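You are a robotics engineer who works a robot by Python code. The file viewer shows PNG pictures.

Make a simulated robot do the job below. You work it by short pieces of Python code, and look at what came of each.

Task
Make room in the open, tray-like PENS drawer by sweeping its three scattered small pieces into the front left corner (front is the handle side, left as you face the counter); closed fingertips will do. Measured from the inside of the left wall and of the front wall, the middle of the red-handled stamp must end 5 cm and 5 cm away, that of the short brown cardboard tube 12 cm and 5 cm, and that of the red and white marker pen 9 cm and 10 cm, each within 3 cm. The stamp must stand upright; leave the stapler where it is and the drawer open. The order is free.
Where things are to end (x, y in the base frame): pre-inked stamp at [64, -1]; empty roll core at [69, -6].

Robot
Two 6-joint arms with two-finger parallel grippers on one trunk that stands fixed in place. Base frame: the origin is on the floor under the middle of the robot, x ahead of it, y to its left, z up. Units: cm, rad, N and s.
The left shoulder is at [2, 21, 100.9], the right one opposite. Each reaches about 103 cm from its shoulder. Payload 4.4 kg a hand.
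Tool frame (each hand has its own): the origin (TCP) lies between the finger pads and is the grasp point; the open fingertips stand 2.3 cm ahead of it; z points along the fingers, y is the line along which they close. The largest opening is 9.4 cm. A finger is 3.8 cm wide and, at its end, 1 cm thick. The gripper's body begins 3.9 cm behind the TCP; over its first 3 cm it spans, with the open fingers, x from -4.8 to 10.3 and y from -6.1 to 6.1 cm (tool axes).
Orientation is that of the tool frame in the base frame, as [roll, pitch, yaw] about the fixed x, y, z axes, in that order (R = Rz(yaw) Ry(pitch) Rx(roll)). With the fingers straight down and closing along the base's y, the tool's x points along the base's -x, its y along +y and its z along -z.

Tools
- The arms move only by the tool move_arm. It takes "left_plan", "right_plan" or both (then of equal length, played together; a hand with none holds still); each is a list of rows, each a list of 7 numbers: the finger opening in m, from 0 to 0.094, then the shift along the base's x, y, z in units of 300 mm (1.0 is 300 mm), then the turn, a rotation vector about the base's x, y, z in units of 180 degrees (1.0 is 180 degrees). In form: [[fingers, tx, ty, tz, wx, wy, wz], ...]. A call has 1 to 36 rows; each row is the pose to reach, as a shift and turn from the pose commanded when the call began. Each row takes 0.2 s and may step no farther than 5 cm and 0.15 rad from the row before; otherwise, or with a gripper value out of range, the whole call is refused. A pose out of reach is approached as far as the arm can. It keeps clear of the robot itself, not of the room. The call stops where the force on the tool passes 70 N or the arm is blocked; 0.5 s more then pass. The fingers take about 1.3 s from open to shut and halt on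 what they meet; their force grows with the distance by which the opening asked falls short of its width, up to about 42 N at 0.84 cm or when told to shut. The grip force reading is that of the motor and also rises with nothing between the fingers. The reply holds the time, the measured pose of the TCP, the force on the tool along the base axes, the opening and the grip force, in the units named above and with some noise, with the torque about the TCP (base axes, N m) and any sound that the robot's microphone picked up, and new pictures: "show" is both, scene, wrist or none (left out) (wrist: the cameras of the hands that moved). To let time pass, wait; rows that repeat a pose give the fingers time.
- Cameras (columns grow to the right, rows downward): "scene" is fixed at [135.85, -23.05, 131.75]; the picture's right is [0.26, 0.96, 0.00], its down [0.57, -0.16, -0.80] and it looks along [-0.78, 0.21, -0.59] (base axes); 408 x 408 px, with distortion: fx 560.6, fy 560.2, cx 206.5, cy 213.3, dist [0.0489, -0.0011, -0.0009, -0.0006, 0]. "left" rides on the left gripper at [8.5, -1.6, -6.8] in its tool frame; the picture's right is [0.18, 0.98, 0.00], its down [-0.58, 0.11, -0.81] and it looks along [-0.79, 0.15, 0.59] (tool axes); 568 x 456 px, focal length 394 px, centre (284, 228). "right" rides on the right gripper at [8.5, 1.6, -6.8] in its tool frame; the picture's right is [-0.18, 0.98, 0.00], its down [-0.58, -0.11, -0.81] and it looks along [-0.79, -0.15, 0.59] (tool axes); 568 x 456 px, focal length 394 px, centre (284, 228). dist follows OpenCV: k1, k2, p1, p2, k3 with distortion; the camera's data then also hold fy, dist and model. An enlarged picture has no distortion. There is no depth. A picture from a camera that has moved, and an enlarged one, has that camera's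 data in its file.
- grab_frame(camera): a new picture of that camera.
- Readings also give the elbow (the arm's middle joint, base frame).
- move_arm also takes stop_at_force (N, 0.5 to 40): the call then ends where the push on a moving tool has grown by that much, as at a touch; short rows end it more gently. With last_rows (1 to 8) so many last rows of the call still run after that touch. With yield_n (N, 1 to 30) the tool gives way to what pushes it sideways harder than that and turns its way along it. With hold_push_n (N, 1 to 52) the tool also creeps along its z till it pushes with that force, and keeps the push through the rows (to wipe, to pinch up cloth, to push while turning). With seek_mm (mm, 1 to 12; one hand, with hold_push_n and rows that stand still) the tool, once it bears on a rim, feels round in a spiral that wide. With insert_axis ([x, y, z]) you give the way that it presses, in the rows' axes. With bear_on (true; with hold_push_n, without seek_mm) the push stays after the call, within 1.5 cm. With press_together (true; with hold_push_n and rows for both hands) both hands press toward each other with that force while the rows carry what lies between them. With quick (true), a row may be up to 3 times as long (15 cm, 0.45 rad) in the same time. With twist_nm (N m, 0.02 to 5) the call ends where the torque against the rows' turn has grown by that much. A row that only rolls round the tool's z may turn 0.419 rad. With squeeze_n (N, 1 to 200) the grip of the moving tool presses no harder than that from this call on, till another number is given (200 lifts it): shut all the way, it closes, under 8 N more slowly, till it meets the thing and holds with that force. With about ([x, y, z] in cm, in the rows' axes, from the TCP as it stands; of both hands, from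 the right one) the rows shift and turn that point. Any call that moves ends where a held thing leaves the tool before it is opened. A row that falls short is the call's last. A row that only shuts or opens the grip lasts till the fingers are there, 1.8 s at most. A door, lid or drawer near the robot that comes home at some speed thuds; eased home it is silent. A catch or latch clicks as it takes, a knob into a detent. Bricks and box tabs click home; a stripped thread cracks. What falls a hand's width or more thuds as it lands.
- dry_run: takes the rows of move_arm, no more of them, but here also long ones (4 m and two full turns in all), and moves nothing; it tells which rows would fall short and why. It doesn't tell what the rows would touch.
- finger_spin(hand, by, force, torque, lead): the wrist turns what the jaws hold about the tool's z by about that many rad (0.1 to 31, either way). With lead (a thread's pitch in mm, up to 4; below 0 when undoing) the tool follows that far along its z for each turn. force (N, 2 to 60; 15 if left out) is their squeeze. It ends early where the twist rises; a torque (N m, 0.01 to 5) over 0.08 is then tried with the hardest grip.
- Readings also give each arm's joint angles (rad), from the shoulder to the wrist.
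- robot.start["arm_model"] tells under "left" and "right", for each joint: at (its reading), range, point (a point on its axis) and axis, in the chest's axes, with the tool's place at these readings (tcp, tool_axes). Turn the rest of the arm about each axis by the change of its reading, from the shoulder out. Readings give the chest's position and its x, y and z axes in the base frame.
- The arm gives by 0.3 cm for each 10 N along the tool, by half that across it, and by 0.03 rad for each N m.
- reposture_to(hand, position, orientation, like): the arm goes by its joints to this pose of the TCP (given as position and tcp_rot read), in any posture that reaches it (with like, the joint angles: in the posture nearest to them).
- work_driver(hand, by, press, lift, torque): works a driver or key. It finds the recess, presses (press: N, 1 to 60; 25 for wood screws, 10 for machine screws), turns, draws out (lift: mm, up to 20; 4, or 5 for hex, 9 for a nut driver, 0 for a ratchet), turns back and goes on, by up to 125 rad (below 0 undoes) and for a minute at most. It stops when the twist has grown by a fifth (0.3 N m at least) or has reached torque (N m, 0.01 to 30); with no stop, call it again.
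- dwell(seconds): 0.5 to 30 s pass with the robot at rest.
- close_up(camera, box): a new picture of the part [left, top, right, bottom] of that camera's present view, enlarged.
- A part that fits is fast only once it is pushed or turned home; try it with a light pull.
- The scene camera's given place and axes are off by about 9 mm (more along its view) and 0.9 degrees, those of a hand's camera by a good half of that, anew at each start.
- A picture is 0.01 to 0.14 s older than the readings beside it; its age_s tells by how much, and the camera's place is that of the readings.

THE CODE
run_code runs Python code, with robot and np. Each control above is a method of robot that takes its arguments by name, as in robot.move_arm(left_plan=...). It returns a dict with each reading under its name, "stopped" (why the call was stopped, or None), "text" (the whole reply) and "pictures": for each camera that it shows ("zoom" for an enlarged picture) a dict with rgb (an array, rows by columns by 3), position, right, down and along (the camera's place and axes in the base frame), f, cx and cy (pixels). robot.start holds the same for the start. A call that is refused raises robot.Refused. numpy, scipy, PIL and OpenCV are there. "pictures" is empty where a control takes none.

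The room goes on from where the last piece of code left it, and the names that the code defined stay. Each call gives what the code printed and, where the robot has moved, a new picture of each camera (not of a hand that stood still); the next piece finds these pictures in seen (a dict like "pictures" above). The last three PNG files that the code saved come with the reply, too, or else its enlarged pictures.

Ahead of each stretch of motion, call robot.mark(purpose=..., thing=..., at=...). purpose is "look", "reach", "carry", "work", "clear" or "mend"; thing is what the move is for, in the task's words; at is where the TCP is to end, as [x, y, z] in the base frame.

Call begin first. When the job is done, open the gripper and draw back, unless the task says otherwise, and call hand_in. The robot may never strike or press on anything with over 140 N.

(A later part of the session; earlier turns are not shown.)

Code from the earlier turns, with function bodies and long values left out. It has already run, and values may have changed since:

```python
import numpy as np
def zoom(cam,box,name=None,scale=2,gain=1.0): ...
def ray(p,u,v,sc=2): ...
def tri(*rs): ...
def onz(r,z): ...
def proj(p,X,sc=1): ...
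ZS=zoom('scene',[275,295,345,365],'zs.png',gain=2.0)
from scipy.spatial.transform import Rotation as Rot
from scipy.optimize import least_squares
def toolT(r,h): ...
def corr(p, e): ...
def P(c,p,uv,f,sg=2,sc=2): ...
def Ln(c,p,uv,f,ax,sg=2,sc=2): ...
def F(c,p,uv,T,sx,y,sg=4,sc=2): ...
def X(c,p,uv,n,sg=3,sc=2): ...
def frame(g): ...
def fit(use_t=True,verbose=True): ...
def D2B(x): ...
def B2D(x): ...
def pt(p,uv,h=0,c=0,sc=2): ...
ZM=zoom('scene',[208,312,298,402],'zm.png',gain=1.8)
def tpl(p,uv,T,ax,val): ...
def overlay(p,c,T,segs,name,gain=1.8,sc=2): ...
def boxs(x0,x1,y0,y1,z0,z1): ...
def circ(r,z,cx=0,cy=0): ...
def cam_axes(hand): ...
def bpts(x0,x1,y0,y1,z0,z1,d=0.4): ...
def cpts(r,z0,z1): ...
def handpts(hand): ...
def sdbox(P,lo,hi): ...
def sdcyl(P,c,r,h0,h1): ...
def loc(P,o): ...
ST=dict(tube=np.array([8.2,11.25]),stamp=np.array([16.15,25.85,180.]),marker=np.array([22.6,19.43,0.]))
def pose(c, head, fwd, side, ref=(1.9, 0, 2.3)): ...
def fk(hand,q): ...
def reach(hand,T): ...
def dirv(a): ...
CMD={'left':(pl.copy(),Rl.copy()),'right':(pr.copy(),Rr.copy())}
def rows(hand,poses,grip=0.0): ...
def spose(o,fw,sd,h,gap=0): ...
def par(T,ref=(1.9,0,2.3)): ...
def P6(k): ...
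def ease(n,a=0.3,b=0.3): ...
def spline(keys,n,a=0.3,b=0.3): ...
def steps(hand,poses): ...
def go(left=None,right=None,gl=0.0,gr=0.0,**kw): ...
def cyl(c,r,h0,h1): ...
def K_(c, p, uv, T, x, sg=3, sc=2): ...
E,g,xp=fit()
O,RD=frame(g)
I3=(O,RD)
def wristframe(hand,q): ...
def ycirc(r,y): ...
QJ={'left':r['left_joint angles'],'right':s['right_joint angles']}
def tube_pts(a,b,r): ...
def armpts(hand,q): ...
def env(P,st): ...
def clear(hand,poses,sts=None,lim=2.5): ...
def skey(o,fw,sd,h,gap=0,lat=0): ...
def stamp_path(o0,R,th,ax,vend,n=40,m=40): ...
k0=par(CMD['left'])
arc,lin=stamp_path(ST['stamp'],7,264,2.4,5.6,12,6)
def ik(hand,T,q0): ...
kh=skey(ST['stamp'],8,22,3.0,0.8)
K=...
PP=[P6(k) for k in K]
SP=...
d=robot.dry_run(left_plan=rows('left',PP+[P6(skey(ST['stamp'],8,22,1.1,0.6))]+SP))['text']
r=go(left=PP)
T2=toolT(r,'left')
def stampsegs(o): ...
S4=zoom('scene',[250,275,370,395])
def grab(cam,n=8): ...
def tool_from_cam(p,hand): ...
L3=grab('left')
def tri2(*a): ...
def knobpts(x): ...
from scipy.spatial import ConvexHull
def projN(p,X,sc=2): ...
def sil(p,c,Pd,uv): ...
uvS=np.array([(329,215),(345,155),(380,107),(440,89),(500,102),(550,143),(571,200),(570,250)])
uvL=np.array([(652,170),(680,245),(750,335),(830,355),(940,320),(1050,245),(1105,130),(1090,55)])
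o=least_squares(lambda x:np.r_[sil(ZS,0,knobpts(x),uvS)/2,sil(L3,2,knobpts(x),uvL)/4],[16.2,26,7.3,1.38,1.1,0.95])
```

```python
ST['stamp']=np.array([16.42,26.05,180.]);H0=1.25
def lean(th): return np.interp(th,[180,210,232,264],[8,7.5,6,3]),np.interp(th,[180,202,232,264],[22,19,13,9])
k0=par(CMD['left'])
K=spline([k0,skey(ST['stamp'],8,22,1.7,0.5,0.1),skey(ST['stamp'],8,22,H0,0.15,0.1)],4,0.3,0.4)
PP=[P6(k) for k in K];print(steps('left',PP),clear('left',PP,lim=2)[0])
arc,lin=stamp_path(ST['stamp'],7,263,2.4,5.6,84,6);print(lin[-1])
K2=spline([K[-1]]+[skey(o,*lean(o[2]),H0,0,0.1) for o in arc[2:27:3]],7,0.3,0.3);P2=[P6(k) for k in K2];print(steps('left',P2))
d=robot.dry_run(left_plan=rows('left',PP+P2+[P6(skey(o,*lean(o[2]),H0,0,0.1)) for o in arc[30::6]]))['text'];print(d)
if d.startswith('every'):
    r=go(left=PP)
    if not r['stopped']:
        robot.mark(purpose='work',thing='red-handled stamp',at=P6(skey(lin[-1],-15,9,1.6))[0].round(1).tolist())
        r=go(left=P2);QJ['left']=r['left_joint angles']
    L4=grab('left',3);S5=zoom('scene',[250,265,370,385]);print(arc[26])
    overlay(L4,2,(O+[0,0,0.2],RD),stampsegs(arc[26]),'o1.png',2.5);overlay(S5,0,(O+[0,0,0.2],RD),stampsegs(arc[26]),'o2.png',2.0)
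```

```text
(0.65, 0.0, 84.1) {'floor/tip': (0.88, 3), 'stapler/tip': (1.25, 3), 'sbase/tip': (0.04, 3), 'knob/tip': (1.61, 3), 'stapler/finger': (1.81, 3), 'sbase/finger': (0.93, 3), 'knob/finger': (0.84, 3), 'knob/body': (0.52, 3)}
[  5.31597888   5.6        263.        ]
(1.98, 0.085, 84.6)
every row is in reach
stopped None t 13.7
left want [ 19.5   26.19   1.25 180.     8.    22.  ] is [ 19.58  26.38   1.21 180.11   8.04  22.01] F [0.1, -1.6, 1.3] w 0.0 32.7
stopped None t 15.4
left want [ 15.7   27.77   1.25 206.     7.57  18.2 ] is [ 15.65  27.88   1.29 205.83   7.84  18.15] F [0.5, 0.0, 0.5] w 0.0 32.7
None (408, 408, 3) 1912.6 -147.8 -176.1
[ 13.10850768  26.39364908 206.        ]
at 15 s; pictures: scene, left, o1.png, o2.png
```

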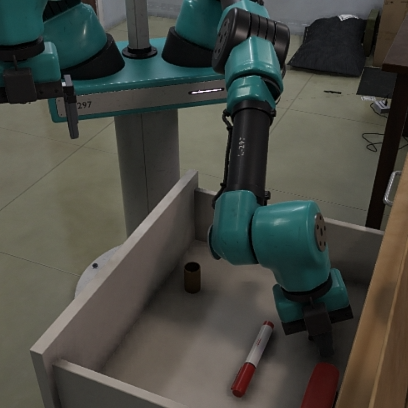

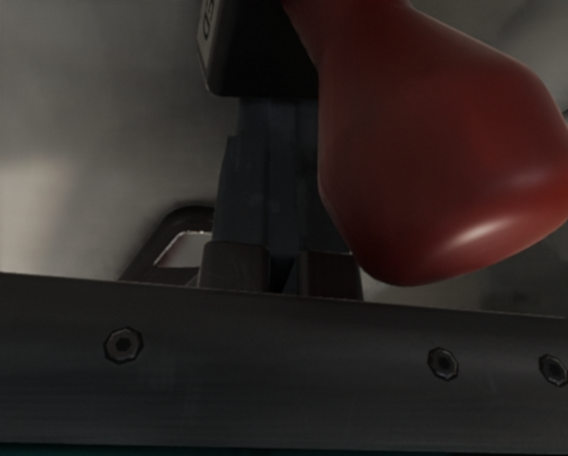

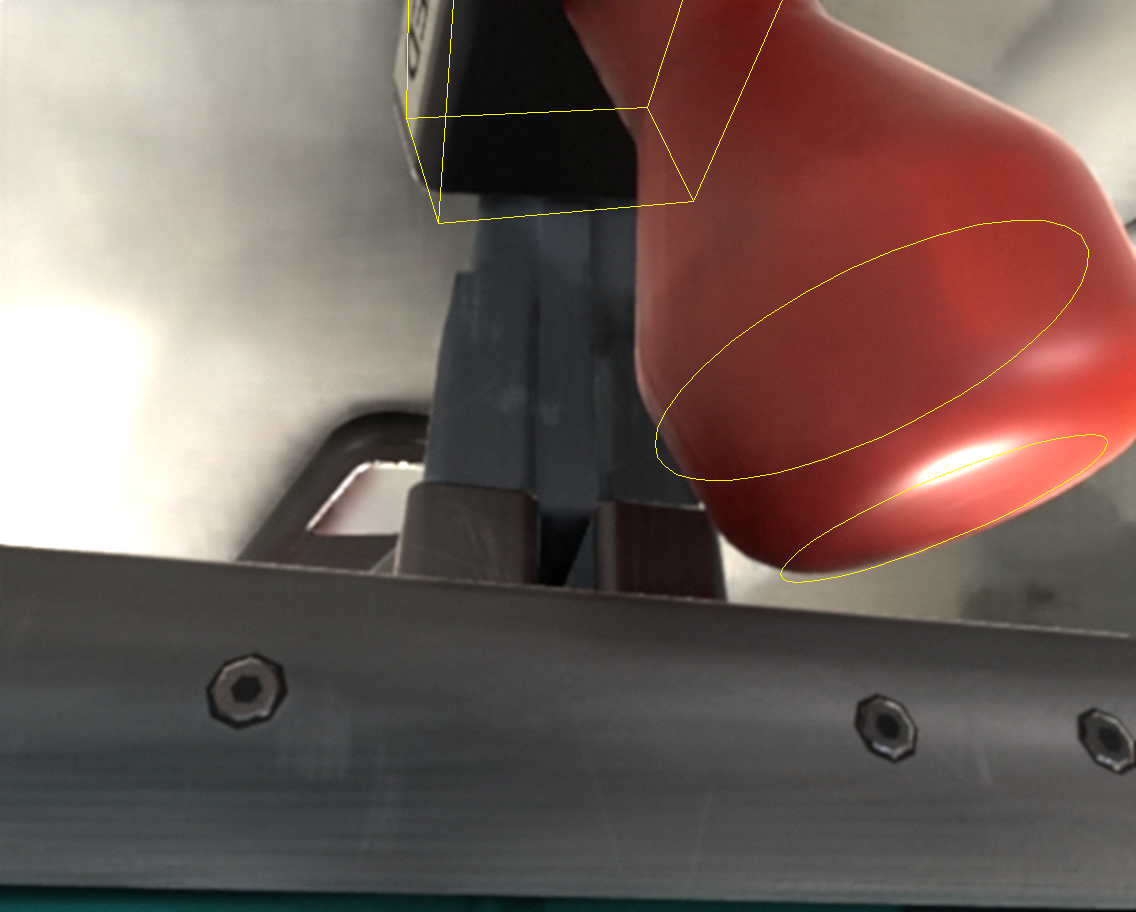

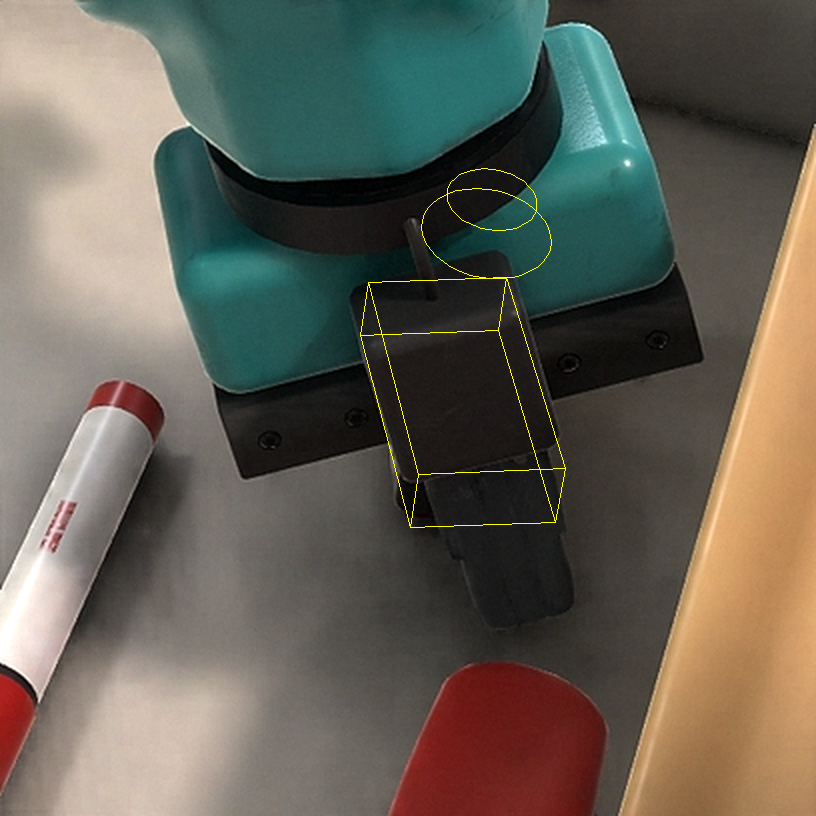

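```python
KN=o.x.copy()
def stamp_est(p,edge,uvk,guess):
    a,b=[pt(p,uv,2.15,2) for uv in edge];d=(b-a)[:2];th=(np.degrees(np.arctan2(d[1],d[0]))+90)%360
    o=least_squares(lambda x:sil(p,2,knobpts(np.r_[x,KN[2:]]),np.array(uvk)),guess[:2])
    print('edge',a,b,'heading',round(th,1),'knob',np.round(o.x,2),np.round(o.fun,1))
    return np.r_[o.x,th]
stamp_est(L3,[(470,101),(640,87)],uvL,ST['stamp'])
so=stamp_est(L4,[(440,191),(635,197)],[(636,340),(660,430),(730,545),(810,572),(920,552),(1050,500),(1130,445),(1130,240),(1070,150)],arc[26])
T=tool_from_cam(L4,'left');k=par(T);print(k)
print('corner',pt(L4,(425,190),2.15,2),'scene bottom corner',pt(S5,(397,512),0.45))
c=k[:2]+dirv(k[3]+90)*0.85*np.tan(np.radians(k[5]))+dirv(k[3])*0.12
print('finger centre in stamp frame',loc(np.array([[*c,0]]),so))
```

```text
edge [19.39 24.73  2.15] [19.41 27.06  2.15] heading 179.5 knob [16.51 26.08] [-0.4 -2.8 -3.2 -6.3  0.5  4.  -9.   0.3]
edge [16.03 26.04  2.15] [15.27 28.32  2.15] heading 198.4 knob [12.98 26.39] [  6.7  -6.7 -10.2 -17.3  -6.4  -3.8 -13.1  -0.4  -9. ]
[ 15.66210018  27.92698043   1.39391473 205.96329032   7.84515474  18.13526688]
corner [16.07 25.88  2.15] scene bottom corner [16.04 25.83  0.45]
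finger centre in stamp frame [[-2.95065725 -0.31668257  0.        ]]
at 15 s; pictures: none, as the robot has not moved
```

```python
def simulate(Kp,o0,prm,L=2.9,Wd=1.5,hc=2.05):
    # vectorised quasi-static pushing; prm columns: c2, mu, w (flat half width), rr (corner radius), d (friction centre ahead)
    c2,mu,w,rr,d=prm.T;n=len(prm);x=np.tile(o0[:2],(n,1)).astype(float);th=np.full(n,np.radians(o0[2]))
    Kp=np.array(Kp);l=np.r_[0,np.cumsum(np.linalg.norm(np.diff(Kp[:,:2],axis=0),axis=1)+0.01*np.abs(np.diff(Kp[:,3])))];ss=np.arange(0,l[-1],0.02)
    Q=np.array([np.interp(ss,l,Kp[:,j]) for j in range(6)]).T
    def ctr(k):
        e=np.interp(k[4],[-1,1],[0,hc-k[2]]);return k[:2]+dirv(k[3]+90)*e*np.tan(np.radians(k[5]))+dirv(k[3])*(e*np.tan(np.radians(k[4]))-0.05)
    for a,b in zip(Q,Q[1:]):
        ex=np.c_[np.cos(th),np.sin(th)];ey=np.c_[-np.sin(th),np.cos(th)]
        sg=np.sign(ex@dirv(a[3]+90))
        pa=ctr(a)+np.outer(sg*w,dirv(a[3]+90))-np.outer(rr,dirv(a[3]))+rr[:,None]*ex
        sy=((pa-x)*ey).sum(1);sy2=np.clip(sy,-Wd,Wd);pa=pa+np.outer((sy2-sy)/(ey@dirv(a[3]+90)),dirv(a[3]+90));sy=sy2
        rel=pa-ctr(a);vp=ctr(b)-ctr(a)+np.radians(b[3]-a[3])*np.c_[-rel[:,1],rel[:,0]]
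        pen=((pa-x)*ex).sum(1)+L;vn=np.maximum((vp*ex).sum(1)+pen,0);vt=(vp*ey).sum(1)
        px=-L-d;A11=1+sy*sy/c2;A12=-px*sy/c2;A22=1+px*px/c2;det=A11*A22-A12**2
        fx=(A22*vn-A12*vt)/det;fy=(A11*vt-A12*vn)/det
        sl=np.abs(fy)>mu*fx;ra=np.sign(fy)*mu;fx=np.where(sl,vn/np.maximum(A11+A12*ra,.1),fx);fy=np.where(sl,ra*fx,fy)
        om=(px*fy-sy*fx)/c2;x+=fx[:,None]*ex+(fy-om*d)[:,None]*ey;th+=om
    return np.c_[x,np.degrees(th),((ctr(b)-x)*ey).sum(1)]
rng=np.random.default_rng(0);n=6000
w_=rng.uniform(0.2,1,n);prm=np.c_[rng.uniform(2.5,22,n),rng.uniform(0.1,1.1,n),w_,(1-w_)*rng.uniform(0,1,n),rng.uniform(0,1.5,n)]
Kact=np.r_[[K[-1]],K2]+[0,0.17,0,0,0,0]
out=simulate(Kact,np.array([16.48,26.08,179.8]),prm)
err=((out[:,0]-13.0)/0.15)**2+((out[:,1]-26.39)/0.1)**2+((out[:,2]-198.4)/1.2)**2
i=np.argsort(err)[:60];print(np.round(np.c_[prm[i],out[i],err[i]][::4],2));ENS=prm[i]
```

```text
[[ 17.85   0.17   0.86   0.13   0.8   13.01  26.39 198.25  -0.36   0.02]
 [ 17.65   0.24   0.75   0.24   0.01  13.03  26.37 198.1   -0.39   0.13]
 [ 16.37   0.16   0.81   0.09   0.86  13.04  26.38 198.82  -0.35   0.19]
 [ 15.4    0.25   0.61   0.1    0.02  13.06  26.4  198.92  -0.33   0.35]
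 [ 18.74   0.21   0.84   0.1    0.15  13.02  26.35 197.75  -0.43   0.47]
 [ 16.11   0.14   0.82   0.02   1.41  13.    26.46 198.56  -0.27   0.56]
 [ 15.71   0.1    0.74   0.08   1.5   13.01  26.4  197.46  -0.39   0.62]
 [ 14.44   0.14   0.57   0.15   1.36  13.02  26.46 197.87  -0.32   0.73]
 [ 14.52   0.13   0.73   0.21   1.09  13.07  26.34 199.13  -0.38   0.8 ]
 [ 19.45   0.27   0.95   0.01   0.14  12.98  26.48 198.7   -0.24   0.85]
 [ 18.78   0.21   0.8    0.06   0.57  12.99  26.46 197.54  -0.33   0.97]
 [ 12.73   0.26   0.36   0.49   0.02  13.09  26.4  199.36  -0.32   1.03]
 [ 18.05   0.17   0.74   0.04   0.72  13.    26.4  197.11  -0.41   1.16]
 [ 15.69   0.16   0.56   0.11   1.    13.02  26.43 197.16  -0.38   1.26]
 [ 16.51   0.2    0.87   0.02   0.59  13.05  26.38 199.75  -0.3    1.37]]
at 15 s; pictures: none, as the robot has not moved
```

```python
so=np.array([13.02,26.35,198.4]);k0=par(CMD['left'])
def hkey(o,dth,fw,sd,h,lat,gap=0.08):
    c=o[:2]-dirv(o[2])*(2.85+gap)+dirv(o[2]+90)*lat;hdg=o[2]+dth;e=np.interp(fw,[-1,1],[0,2.05-h])
    c=c-dirv(hdg+90)*e*np.tan(np.radians(sd))-dirv(hdg)*e*np.tan(np.radians(max(fw,0)))
    return np.r_[c,h,hdg,fw,sd]
print(k0,hkey(so,7.6,7.57,18.2,H0,-0.25))
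for R_,ax in[(8,2.4),(7.5,2.4),(7.5,2.6),(7,2.5)]:
    arc,lin=stamp_path(so,R_,234,ax,5.6,10,2);f=np.linspace(0,1,10)
    ks=[k0]+[hkey(o,7.6-3*a,7.57-1.5*a,18.2-3.5*a,H0,-0.25-0.15*a) for o,a in zip(arc[1:],f[1:])]
    out=simulate(np.array(ks)+[0,0.1,0,0,0,0],so,ENS);print(R_,ax,np.round(arc[-1],2),np.round(out.mean(0),2),np.round(out.std(0),2))
    P2=[P6(k) for k in ks];print(steps('left',P2),clear('left',P2,[{'stamp':o} for o in arc],2.5)[0])
```

```text
[ 15.69906591  27.76537149   1.25       206.           7.56666667  18.2       ] [ 15.7015478   27.79508352   1.25       206.           7.57        18.2       ]
8 2.4 [  8.21  24.65 234.  ] [  8.31  24.65 231.42  -0.68] [0.1  0.06 1.51 0.1 ]
(0.76, 0.065, 84.6) {'floor/tip': (0.94, 0), 'sbase/tip': (-0.06, 0), 'knob/tip': (1.58, 0), 'sbase/finger': (1.0, 0), 'knob/finger': (0.77, 0), 'counter/body': (1.32, 6), 'stapler/body': (2.21, 1), 'knob/body': (0.48, 0), 'counter/wrist': (2.24, 9)}
7.5 2.4 [  8.45  24.83 234.  ] [  8.55  24.8  230.22  -0.75] [0.1  0.06 1.61 0.11]
(0.73, 0.065, 84.6) {'floor/tip': (0.94, 0), 'sbase/tip': (-0.06, 0), 'knob/tip': (1.58, 0), 'sbase/finger': (1.0, 0), 'knob/finger': (0.77, 0), 'counter/body': (1.2, 7), 'stapler/body': (2.19, 1), 'knob/body': (0.48, 0), 'counter/wrist': (2.06, 9)}
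7.5 2.6 [  8.38  24.92 234.  ] [  8.59  24.82 230.56  -0.88] [0.11 0.06 1.84 0.12]
(0.74, 0.065, 84.6) {'floor/tip': (0.94, 0), 'sbase/tip': (-0.06, 0), 'knob/tip': (1.58, 0), 'sbase/finger': (1.0, 0), 'knob/finger': (0.77, 0), 'counter/body': (1.13, 7), 'stapler/body': (2.19, 1), 'knob/body': (0.48, 0), 'counter/wrist': (1.96, 9)}
7 2.5 [  8.66  25.06 234.  ] [  8.81  24.96 229.08  -0.9 ] [0.1  0.06 1.87 0.12]
(0.71, 0.065, 84.6) {'floor/tip': (0.94, 0), 'sbase/tip': (-0.06, 0), 'knob/tip': (1.58, 0), 'sbase/finger': (1.0, 0), 'knob/finger': (0.77, 0), 'counter/body': (1.05, 7), 'stapler/body': (2.17, 1), 'knob/body': (0.48, 0), 'counter/wrist': (1.83, 9)}
at 15 s; pictures: none, as the robot has not moved
```

```python
arc,lin=stamp_path(so,8,231,2.3,5.6,10,2);f=np.linspace(0,1,10)
ks=[k0]+[hkey(o,7.6-3.6*a,7.57-1.5*a,18.2-3.2*a,H0,-0.25-0.12*a) for o,a in zip(arc[1:],f[1:])]
K3=spline(ks,8,0.3,0.3);print(np.round(arc[-1],2),simulate(np.r_[[k0],K3]+[0,0.1,0,0,0,0],so,ENS).mean(0).round(2))
r=go(left=[P6(k) for k in K3]);QJ['left']=r['left_joint angles']
L5=grab('left',3);S5=zoom('scene',[250,245,370,365])
overlay(L5,2,(O+[0,0,0.2],RD),stampsegs(arc[-1]),'o1.png',2.5);overlay(S5,0,(O+[0,0,0.2],RD),stampsegs(arc[-1]),'o2.png',2.0)
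```

```text
[  8.59  24.85 231.  ] [  8.65  24.89 228.08  -0.61]
stopped None t 17.4
left want [ 10.02  27.56   1.25 235.     6.07  15.  ] is [  9.99  27.57   1.26 234.81   6.05  15.02] F [1.1, -1.0, 1.2] w 0.0 32.9
None (408, 408, 3) 1911.3 -147.6 -108.0
at 17 s; pictures: scene, left, o1.png, o2.png
```

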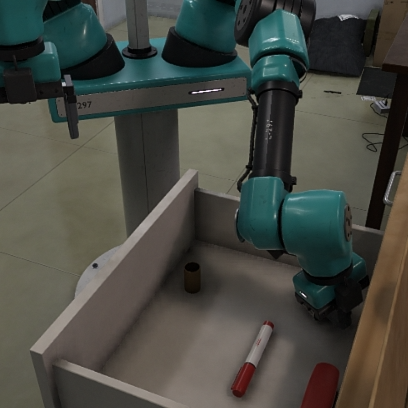

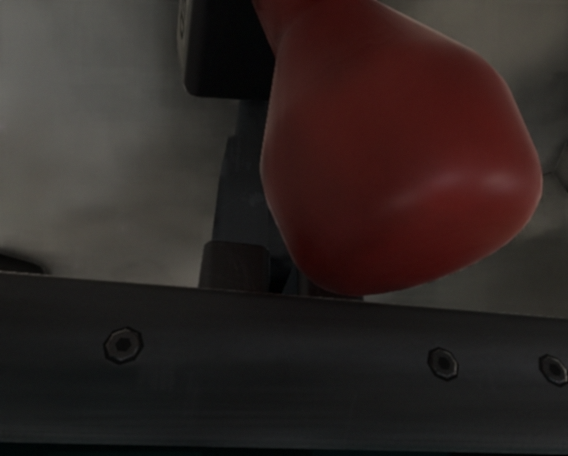

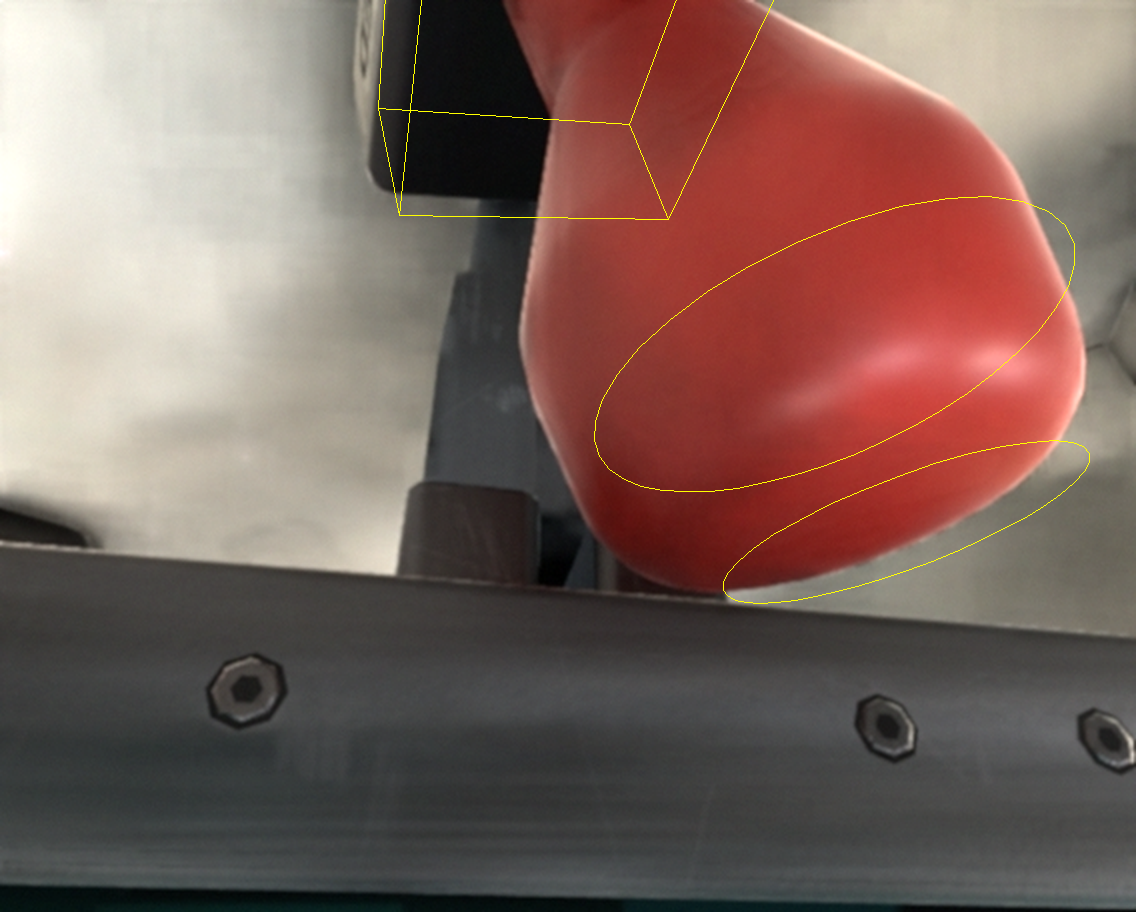

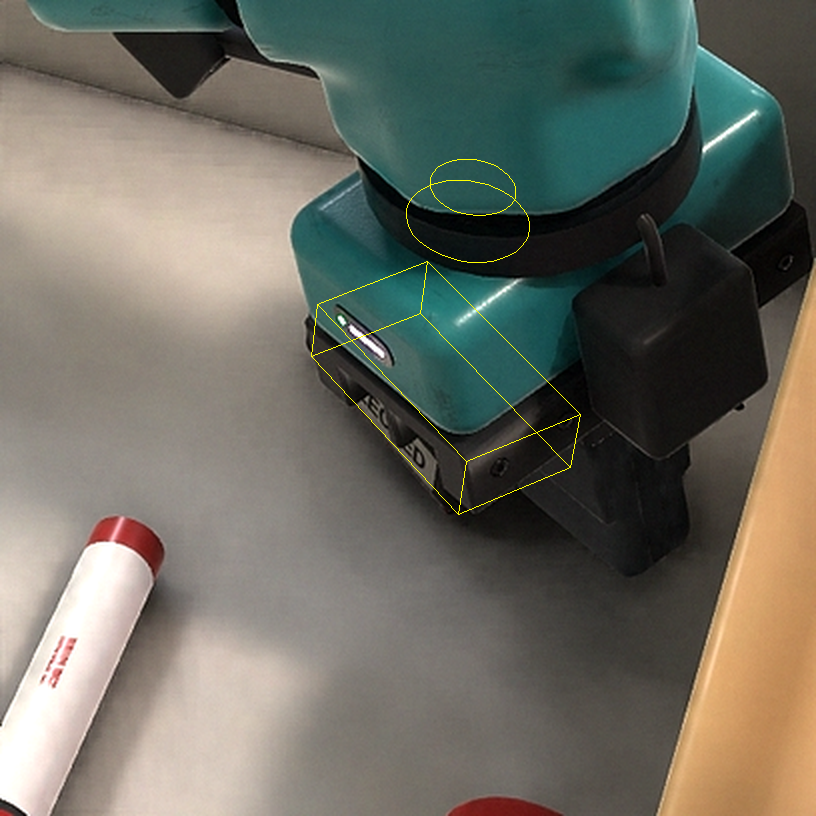

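```python
so2=stamp_est(L5,[(395,192),(538,199)],[(520,330),(535,405),(595,535),(660,582),(730,589),(860,564),(1000,495),(1060,440),(1085,370),(1015,175),(950,105)],arc[-1])
k=par(tool_from_cam(L5,'left'));print(k)
c=k[:2]+dirv(k[3]+90)*0.8*np.tan(np.radians(k[5]))+dirv(k[3])*0.1
print('finger centre in stamp frame',loc(np.array([[*c,0]]),so2),'corner',loc(pt(L5,(380,190),2.15,2)[None],so2))
n=20000
w_=rng.uniform(0.2,1,n);prm=np.c_[rng.uniform(6,24,n),rng.uniform(0.05,0.7,n),w_,(1-w_)*rng.uniform(0,1,n),rng.uniform(0,2,n)]
o1=simulate(Kact,np.array([16.48,26.08,179.8]),prm);o2=simulate(np.r_[[k0],K3]+[0,0.1,0,0,0,0],so,prm)
err=((o1[:,0]-13.0)/0.15)**2+((o1[:,1]-26.39)/0.1)**2+((o1[:,2]-198.4)/1.2)**2+(((o2[:,:3]-so2)/[.12,.12,1.2])**2).sum(1)
i=np.argsort(err)[:60];print(np.round(np.c_[prm[i],o2[i],err[i]][::6],2));ENS=prm[i]
```

```text
edge [11.54 25.86  2.15] [10.34 26.88  2.15] heading 229.6 knob [ 8.8  24.63] [ -2.8 -12.1 -15.5 -40.7 -33.9 -25.8 -32.9 -43.4 -23.8  -5.7   4. ]
[  9.98941186  27.65552469   1.149794   234.75682747   6.13670564  14.79742267]
finger centre in stamp frame [[-2.99312695 -0.83368271  0.        ]] corner [[-2.69744627  1.44628122  2.15      ]]
[[ 15.84   0.22   0.65   0.28   0.1    8.79  24.8  228.93  -0.73   2.82]
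 [ 14.34   0.2    0.51   0.16   0.35   8.77  24.83 229.    -0.7    3.47]
 [ 14.34   0.2    0.59   0.05   0.4    8.78  24.83 229.66  -0.67   3.62]
 [ 15.66   0.21   0.57   0.26   0.04   8.79  24.78 228.19  -0.78   3.88]
 [ 16.66   0.17   0.89   0.08   0.59   8.75  24.81 229.15  -0.68   4.01]
 [ 14.57   0.12   0.74   0.07   0.97   8.76  24.82 229.24  -0.68   4.06]
 [ 16.54   0.19   0.72   0.28   0.11   8.84  24.73 228.25  -0.85   4.15]
 [ 15.29   0.15   0.78   0.1    0.59   8.85  24.75 229.49  -0.78   4.25]
 [ 16.68   0.21   0.81   0.18   0.34   8.72  24.84 229.35  -0.63   4.37]
 [ 16.22   0.13   0.86   0.12   0.8    8.78  24.78 228.36  -0.76   4.56]]
at 17 s; pictures: none, as the robot has not moved
```

```python
so2=np.array([8.78,24.72,229.4]);k0=par(CMD['left']);off=np.array([0,0.07,0,0,0,0])
def seg(x):
    R_,th,ax,latE,a0=x
    arc,lin=stamp_path(so2,R_,th,ax,15.5,12,5);os_=arc+lin
    l=np.r_[0,np.cumsum([np.linalg.norm(b[:2]-a[:2]) for a,b in zip(os_,os_[1:])])];f=l/l[-1]
    ks=[hkey(o,np.interp(a,[0,.45,.8],[5.6,4,0]),np.interp(a,[0,.4,1],[6.07,4,1.5]),15,H0,np.interp(a,[0,a0,1],[-0.7,-0.7,latE])) for o,a in zip(os_,f)]
    d0=k0-ks[0];return np.array([k+d0*max(0,1-3*a) for k,a in zip(ks,f)]),os_,d0
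for x in [(8.2,268,2.1,-0.15,0.4),(8.2,268,1.8,-0.15,0.5),(8,268,2.1,-0.1,0.6),(8,266,1.8,-0.15,0.55),(8,268,1.5,-0.15,0.5)]:
    ks,os_,d0=seg(x);out=simulate(ks+off,so2,ENS);mid=simulate(ks[:12]+off,so2,ENS)
    print(x,np.round(os_[-1],2),'mid',mid.mean(0).round(2),'end',out.mean(0).round(2),out.std(0).round(2))
print(d0)
ks,os_,d0=seg((8,267,1.8,-0.1,0.5));P2=[P6(k) for k in ks];print(steps('left',P2),clear('left',P2,[{'stamp':o} for o in os_],3)[0])
```

```text
(8.2, 268, 2.1, -0.15, 0.4) [  5.35  15.5  268.  ] mid [  5.87  20.32 269.16  -0.86] end [  6.2   15.66 271.51  -0.81] [0.19 0.03 2.92 0.07]
(8.2, 268, 1.8, -0.15, 0.5) [  5.54  15.5  268.  ] mid [  5.86  20.23 268.54  -0.78] end [  6.17  15.64 269.56  -0.7 ] [0.16 0.02 2.04 0.08]
(8, 268, 2.1, -0.1, 0.6) [  5.4  15.5 268. ] mid [  5.86  20.45 269.12  -0.94] end [  6.36  15.67 271.29  -0.89] [0.21 0.04 3.09 0.09]
(8, 266, 1.8, -0.15, 0.55) [  5.48  15.5  266.  ] mid [  5.93  20.62 266.35  -0.79] end [  6.13  15.64 267.77  -0.71] [0.17 0.02 2.24 0.09]
(8, 268, 1.5, -0.15, 0.5) [  5.77  15.5  268.  ] mid [  5.95  20.25 266.28  -0.76] end [  6.22  15.65 268.51  -0.57] [0.16 0.01 1.16 0.12]
[-0.00586712 -0.03532271  0.          0.         -0.         -0.        ]
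(0.98, 0.058, 82.6) {'floor/tip': (0.99, 0), 'sbase/tip': (-0.05, 0), 'knob/tip': (1.64, 0), 'sbase/finger': (1.11, 0), 'knob/finger': (0.91, 0), 'lwall/body': (2.06, 11), 'counter/body': (1.46, 0), 'knob/body': (0.59, 0), 'counter/wrist': (2.35, 1)}
at 17 s; pictures: none, as the robot has not moved
```

```python
def seg(R_,th,ax,end):
    arc,_=stamp_path(so2,R_,th,ax,15.5,12,5);lin=[np.r_[arc[-1][:2]*(1-a)+np.array(end)*a,th] for a in np.linspace(0,1,7)[1:]];os_=arc+lin
    l=np.r_[0,np.cumsum([np.linalg.norm(b[:2]-a[:2]) for a,b in zip(os_,os_[1:])])];f=l/l[-1]
    ks=[hkey(o,np.interp(a,[0,.4,.6],[5.6,3,2]),np.interp(a,[0,.4,1],[6.07,4,1.5]),15,H0,-0.7) for o,a in zip(os_,f)]
    d0=k0-ks[0];return np.array([k+d0*max(0,1-3*a) for k,a in zip(ks,f)]),os_
for x in [(8,258,1.9,(5.75,16)),(8,256,1.9,(5.7,16)),(8,260,1.9,(5.75,16)),(8.3,256,1.9,(5.6,16))]:
    ks,os_=seg(*x);out=simulate(ks+off,so2,ENS);mid=simulate(ks[:12]+off,so2,ENS);al=simulate(ks+off,so2,prm[:300])
    print(x,'mid',mid.mean(0).round(2),'end',out.mean(0).round(2),out.std(0).round(2),'all',al.mean(0).round(2),al.std(0).round(2))
P2=[P6(k) for k in ks];print(steps('left',P2),clear('left',P2,[{'stamp':o} for o in os_],3)[0])
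```

```text
(8, 258, 1.9, (5.75, 16)) mid [  6.32  21.7  258.42  -0.8 ] end [  5.83  16.18 260.54  -0.64] [0.17 0.02 1.37 0.13] all [  5.75  16.17 258.53  -0.66] [0.39 0.06 5.43 0.22]
(8, 256, 1.9, (5.7, 16)) mid [  6.44  21.96 256.33  -0.8 ] end [  5.75  16.19 258.46  -0.6 ] [0.17 0.03 1.27 0.14] all [  5.7   16.17 256.68  -0.65] [0.37 0.06 5.   0.23]
(8, 260, 1.9, (5.75, 16)) mid [  6.2   21.44 260.51  -0.81] end [  5.89  16.18 262.79  -0.68] [0.16 0.02 1.62 0.11] all [  5.76  16.17 260.59  -0.68] [0.4  0.06 5.88 0.21]
(8.3, 256, 1.9, (5.6, 16)) mid [  6.39  21.85 256.89  -0.78] end [  5.69  16.18 258.6   -0.64] [0.16 0.03 1.5  0.12] all [  5.64  16.17 257.09  -0.67] [0.35 0.06 4.99 0.21]
(0.95, 0.039, 82.6) {'floor/tip': (0.99, 0), 'sbase/tip': (-0.05, 0), 'knob/tip': (1.64, 0), 'sbase/finger': (1.11, 0), 'knob/finger': (0.91, 0), 'lwall/body': (2.33, 17), 'counter/body': (1.46, 0), 'knob/body': (0.59, 0), 'counter/wrist': (2.37, 1)}
at 17 s; pictures: none, as the robot has not moved
```

```python
ks,os_=seg(8.1,257,1.9,(5.75,16));K4=spline(ks,13,0.2,0.25)
r=go(left=[P6(k) for k in K4]);QJ['left']=r['left_joint angles']
L6=grab('left',3);S5=zoom('scene',[220,215,330,325])
ex=np.array([5.8,16.18,259.4])
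overlay(L6,2,(O+[0,0,0.1],RD),stampsegs(ex),'o1.png',2.5);overlay(S5,0,(O+[0,0,0.1],RD),stampsegs(ex),'o2.png',2.2)
```

```text
stopped None t 20.4
left want [  5.52  19.07   1.25 259.     1.5   15.  ] is [  5.6   19.22   1.28 258.79   1.78  14.98] F [0.1, 0.1, 0.1] w 0.0 32.1
None (408, 408, 3) 2080.2 -49.7 -6.2
at 20 s; pictures: scene, left, o1.png, o2.png
```

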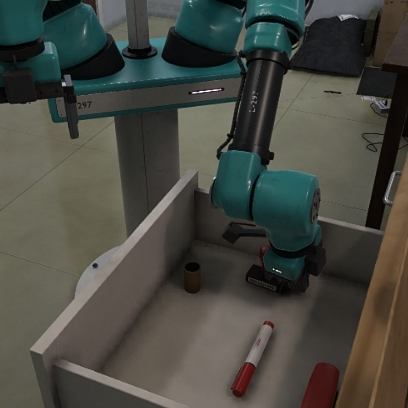

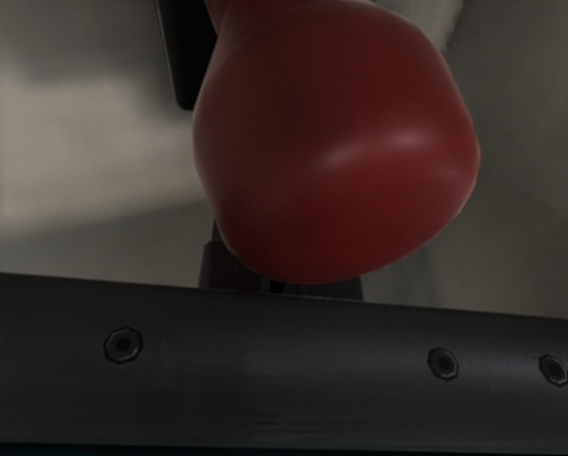

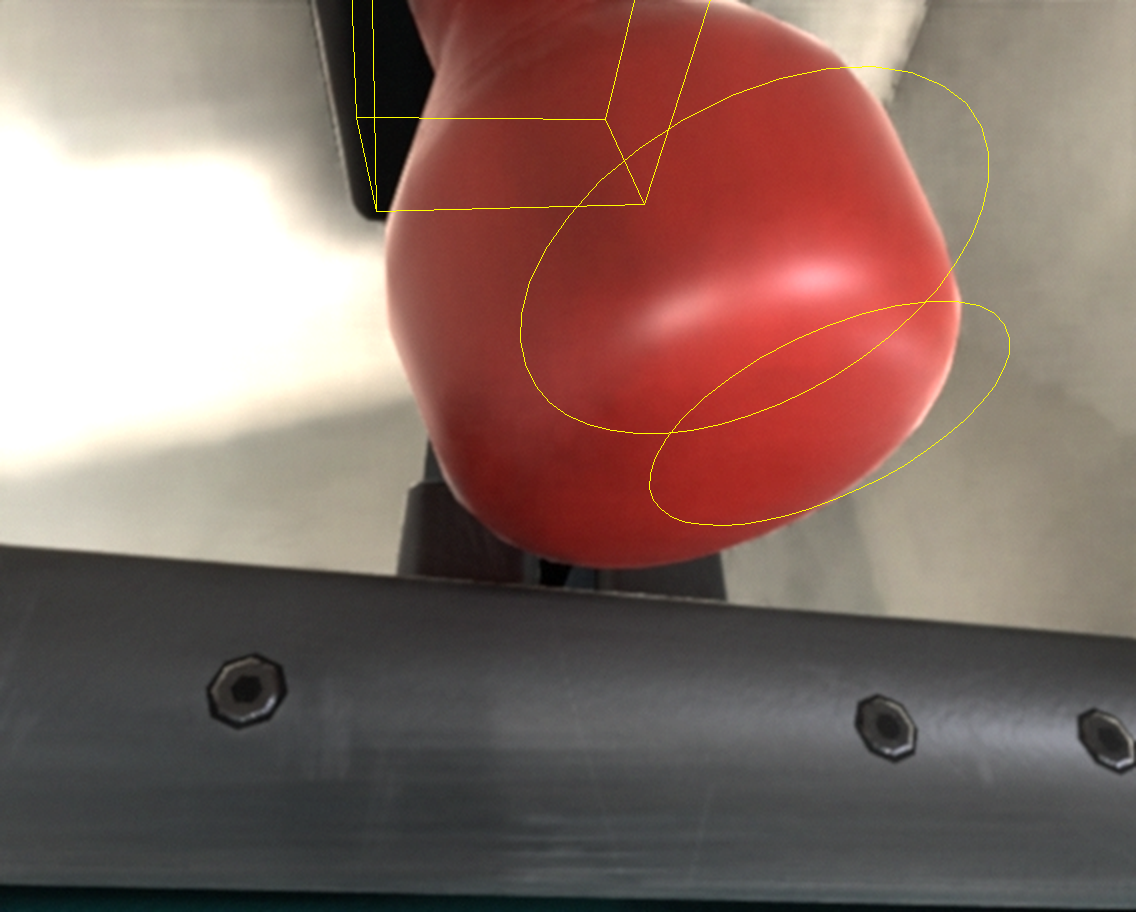

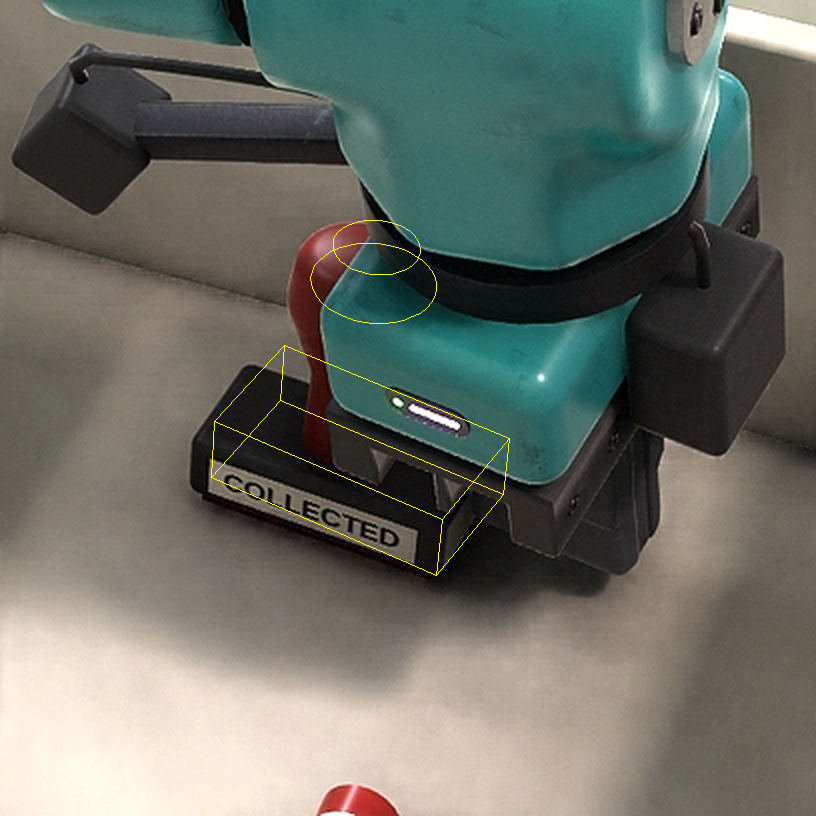

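```python
a=pt(S5,(208,459),1.8);b=pt(S5,(416,532),1.8);print(a,b,np.degrees(np.arctan2(*(a-b)[1::-1]))%360)
print('bottom corners',pt(S5,(188,489),0.45),pt(S5,(430,576),0.45),'top front corners',pt(S5,(190,437),2.15),pt(S5,(245,363),2.15))
stamp_est(L6,[(360,219),(385,220)],[(386,270),(395,340),(450,485),(520,550),(620,568),(760,540),(900,450),(960,320),(890,110),(840,55)],ex)
print('hand cam left edge',pt(L6,(352,205),2.0,2),pt(L6,(312,0),2.0,2),par(tool_from_cam(L6,'left')))
```

```text
[ 7.76 13.22  1.8 ] [ 8.21 18.24  1.8 ] 264.87761532528424
bottom corners [ 7.46 12.69  0.45] [ 8.03 18.61  0.45] top front corners [ 7.6  12.72  2.15] [ 4.71 13.    2.15]
edge [ 8.09 18.76  2.15] [ 7.84 18.83  2.15] heading 254.4 knob [ 6.4 16.1] [ -7.3  -2.3  -1.1 -12.7 -12.1  -5.7 -11.5 -16.9   5.5  -5.8]
hand cam left edge [ 8.14 18.68  2.  ] [ 7.99 16.51  2.  ] [  5.47477056  19.19712583   1.35549358 258.84564221   1.85189518  15.05828811]
at 20 s; pictures: none, as the robot has not moved
```

```python
so3=np.array([6.33,16.1,265.]);k0=par(CMD['left'])
kend=np.array([5.45,8.45,1.6,265,-15,10])
for k1 in [[6.1,18.4,1.27,261,0,14.3],[6.3,18.3,1.27,261,0,14.3],[6.4,18.0,1.27,262,0,14.3]]:
    k2=[k1[0]-0.1,16,1.35,265,-4,13];km=[5.85,12.8,1.47,265,-10,11.5]
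    K5=spline([k0,k1,k2,km],10,0.25,0.25);K6=spline([km,kend],8,0.25,0.4)
    o1=simulate(np.r_[[k0],K5]+off,so3,ENS);o2=simulate(np.r_[[k0],K5,K6]+off,so3,ENS);o3=simulate(np.r_[[k0],K5,K6]+off,so3,prm[:300])
    print(o1.mean(0).round(2),o2.mean(0).round(2),o2.std(0).round(2),o3.mean(0).round(2),o3.std(0).round(2))
P2=[P6(k) for k in np.r_[K5,K6]];print(steps('left',P2),clear('left',P2,[{'stamp':np.r_[k[:2]+2.95*dirv(265),265]} for k in np.r_[K5,K6]],3)[0])
```

```text
[  6.04  10.   265.14  -0.43] [  5.66   5.66 265.65  -0.43] [0.13 0.01 1.76 0.08] [  5.98   5.66 267.92  -0.63] [0.31 0.03 3.87 0.18]
[  5.9   10.01 265.14  -0.29] [  5.51   5.67 265.27  -0.29] [0.06 0.   0.84 0.04] [  5.83   5.66 267.65  -0.5 ] [0.34 0.03 4.14 0.19]
[  5.9   10.01 265.35  -0.29] [  5.51   5.67 265.49  -0.28] [0.08 0.   1.31 0.04] [  5.89   5.66 268.55  -0.51] [0.38 0.04 4.74 0.19]
(0.78, 0.043, 77.8) {'floor/tip': (0.46, 17), 'sbase/tip': (-0.08, 0), 'knob/tip': (1.73, 0), 'floor/finger': (2.58, 17), 'sbase/finger': (1.16, 0), 'knob/finger': (1.27, 0), 'lwall/body': (1.94, 17), 'knob/body': (1.03, 0), 'front/cam': (1.19, 17)}
at 20 s; pictures: none, as the robot has not moved
```

```python
k1=[6.35,18.3,1.27,261,0,14.3];k2=[6.25,16,1.35,264,-4,13];km=[5.85,12.5,1.47,264,-10,11.5]
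K5=spline([k0,k1,k2,km],10,0.25,0.25);ex=simulate(np.r_[[k0],K5]+off,so3,ENS).mean(0);print(ex)
r=go(left=[P6(k) for k in K5]);QJ['left']=r['left_joint angles']
L7=grab('left',3);S6=zoom('scene',[185,205,295,315])
overlay(L7,2,(O+[0,0,0.1],RD),stampsegs(ex),'o1.png',2.5);overlay(S6,0,(O+[0,0,0.1],RD),stampsegs(ex),'o2.png',2.2)
```

```text
[  5.80642971   9.72293425 264.07324625  -0.25007763]
stopped None t 22.7
left want [  5.85  12.5    1.47 264.   -10.    11.5 ] is [  5.86  12.58   1.53 264.24  -9.82  11.33] F [0.6, 0.2, 0.7] w 0.0 33.2
None (408, 408, 3) 2080.2 79.7 30.7
at 23 s; pictures: scene, left, o1.png, o2.png
```

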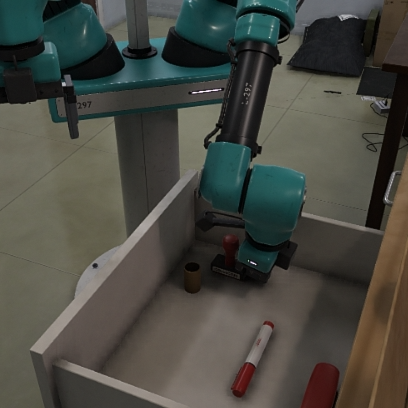

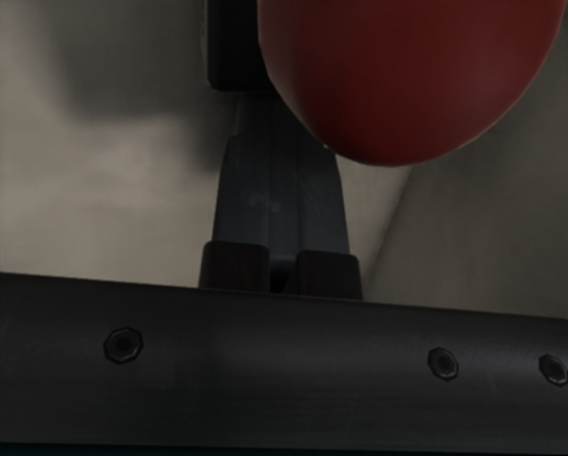

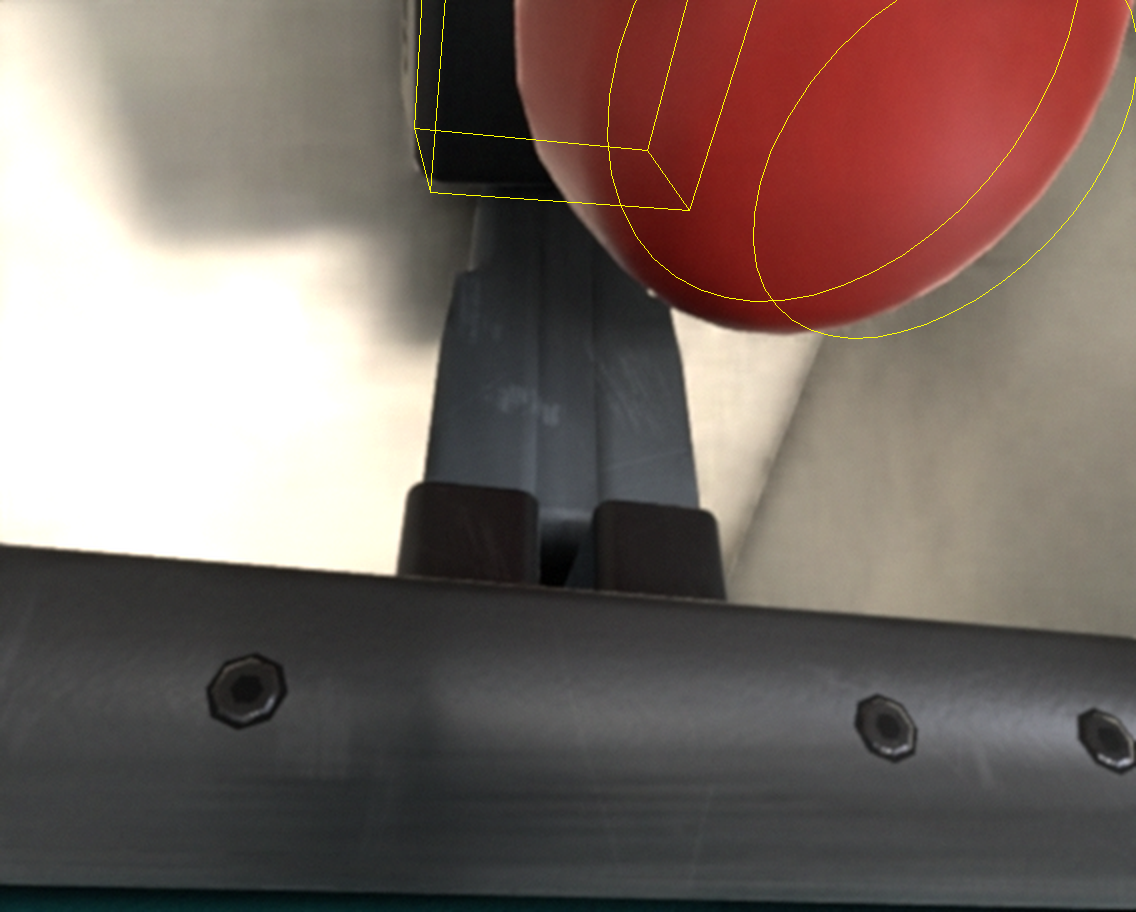

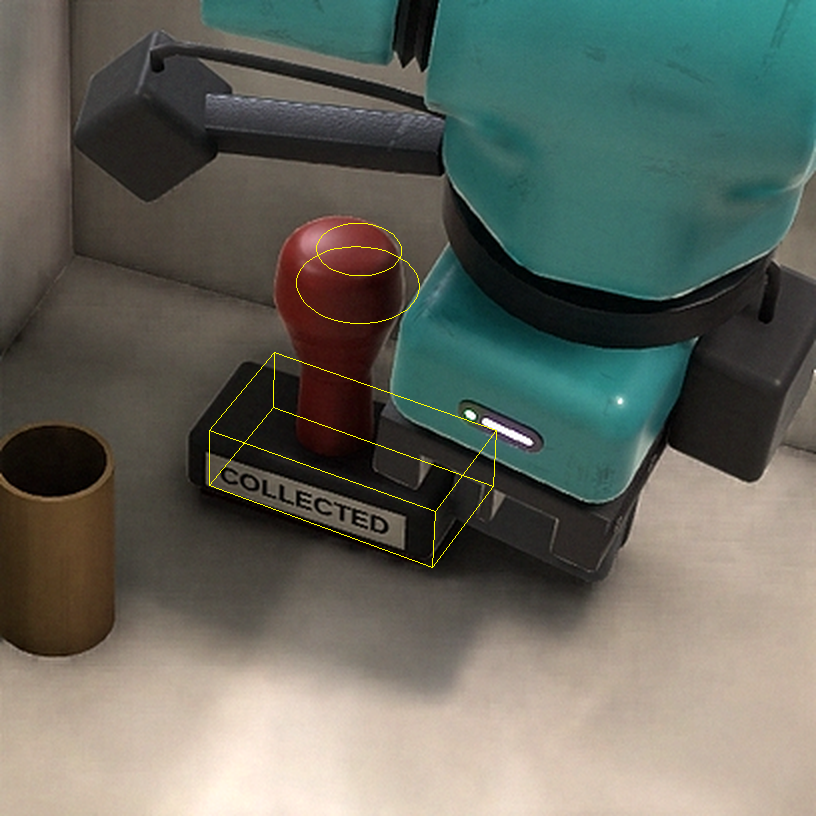

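```python
k0=par(CMD['left']);kend=[5.2,8.4,1.58,264,-15,10.5]
K6=spline([k0,kend],8,0.25,0.45);P2=[P6(k) for k in K6]
cl=clear('left',P2,[{'stamp':np.r_[k[:2]+3.1*dirv(264),264]} for k in K6],3)[0];print(cl)
if cl['front/cam'][0]>1.0 and cl['lwall/body'][0]>1.3:
    r=go(left=P2);QJ['left']=r['left_joint angles']
    S7=zoom('scene',[165,200,275,310]);ex=np.array([5.15,5.2,264])
    overlay(S7,0,(O+[0,0,0.0],RD),stampsegs(ex),'o2.png',2.2)
```

```text
{'floor/tip': (0.43, 7), 'sbase/tip': (0.2, 6), 'knob/tip': (1.99, 7), 'floor/finger': (2.55, 7), 'sbase/finger': (1.56, 0), 'knob/finger': (2.3, 0), 'lwall/body': (1.77, 7), 'knob/body': (2.39, 0), 'front/cam': (1.09, 7)}
stopped None t 24.6
left want [  5.2    8.4    1.58 264.   -15.    10.5 ] is [  5.26   8.62   1.55 263.78 -14.92  10.39] F [-0.3, 0.8, 0.5] w 0.0 32.6
None (408, 408, 3) 2080.2 153.9 49.2
at 25 s; pictures: scene, left, o2.png
```

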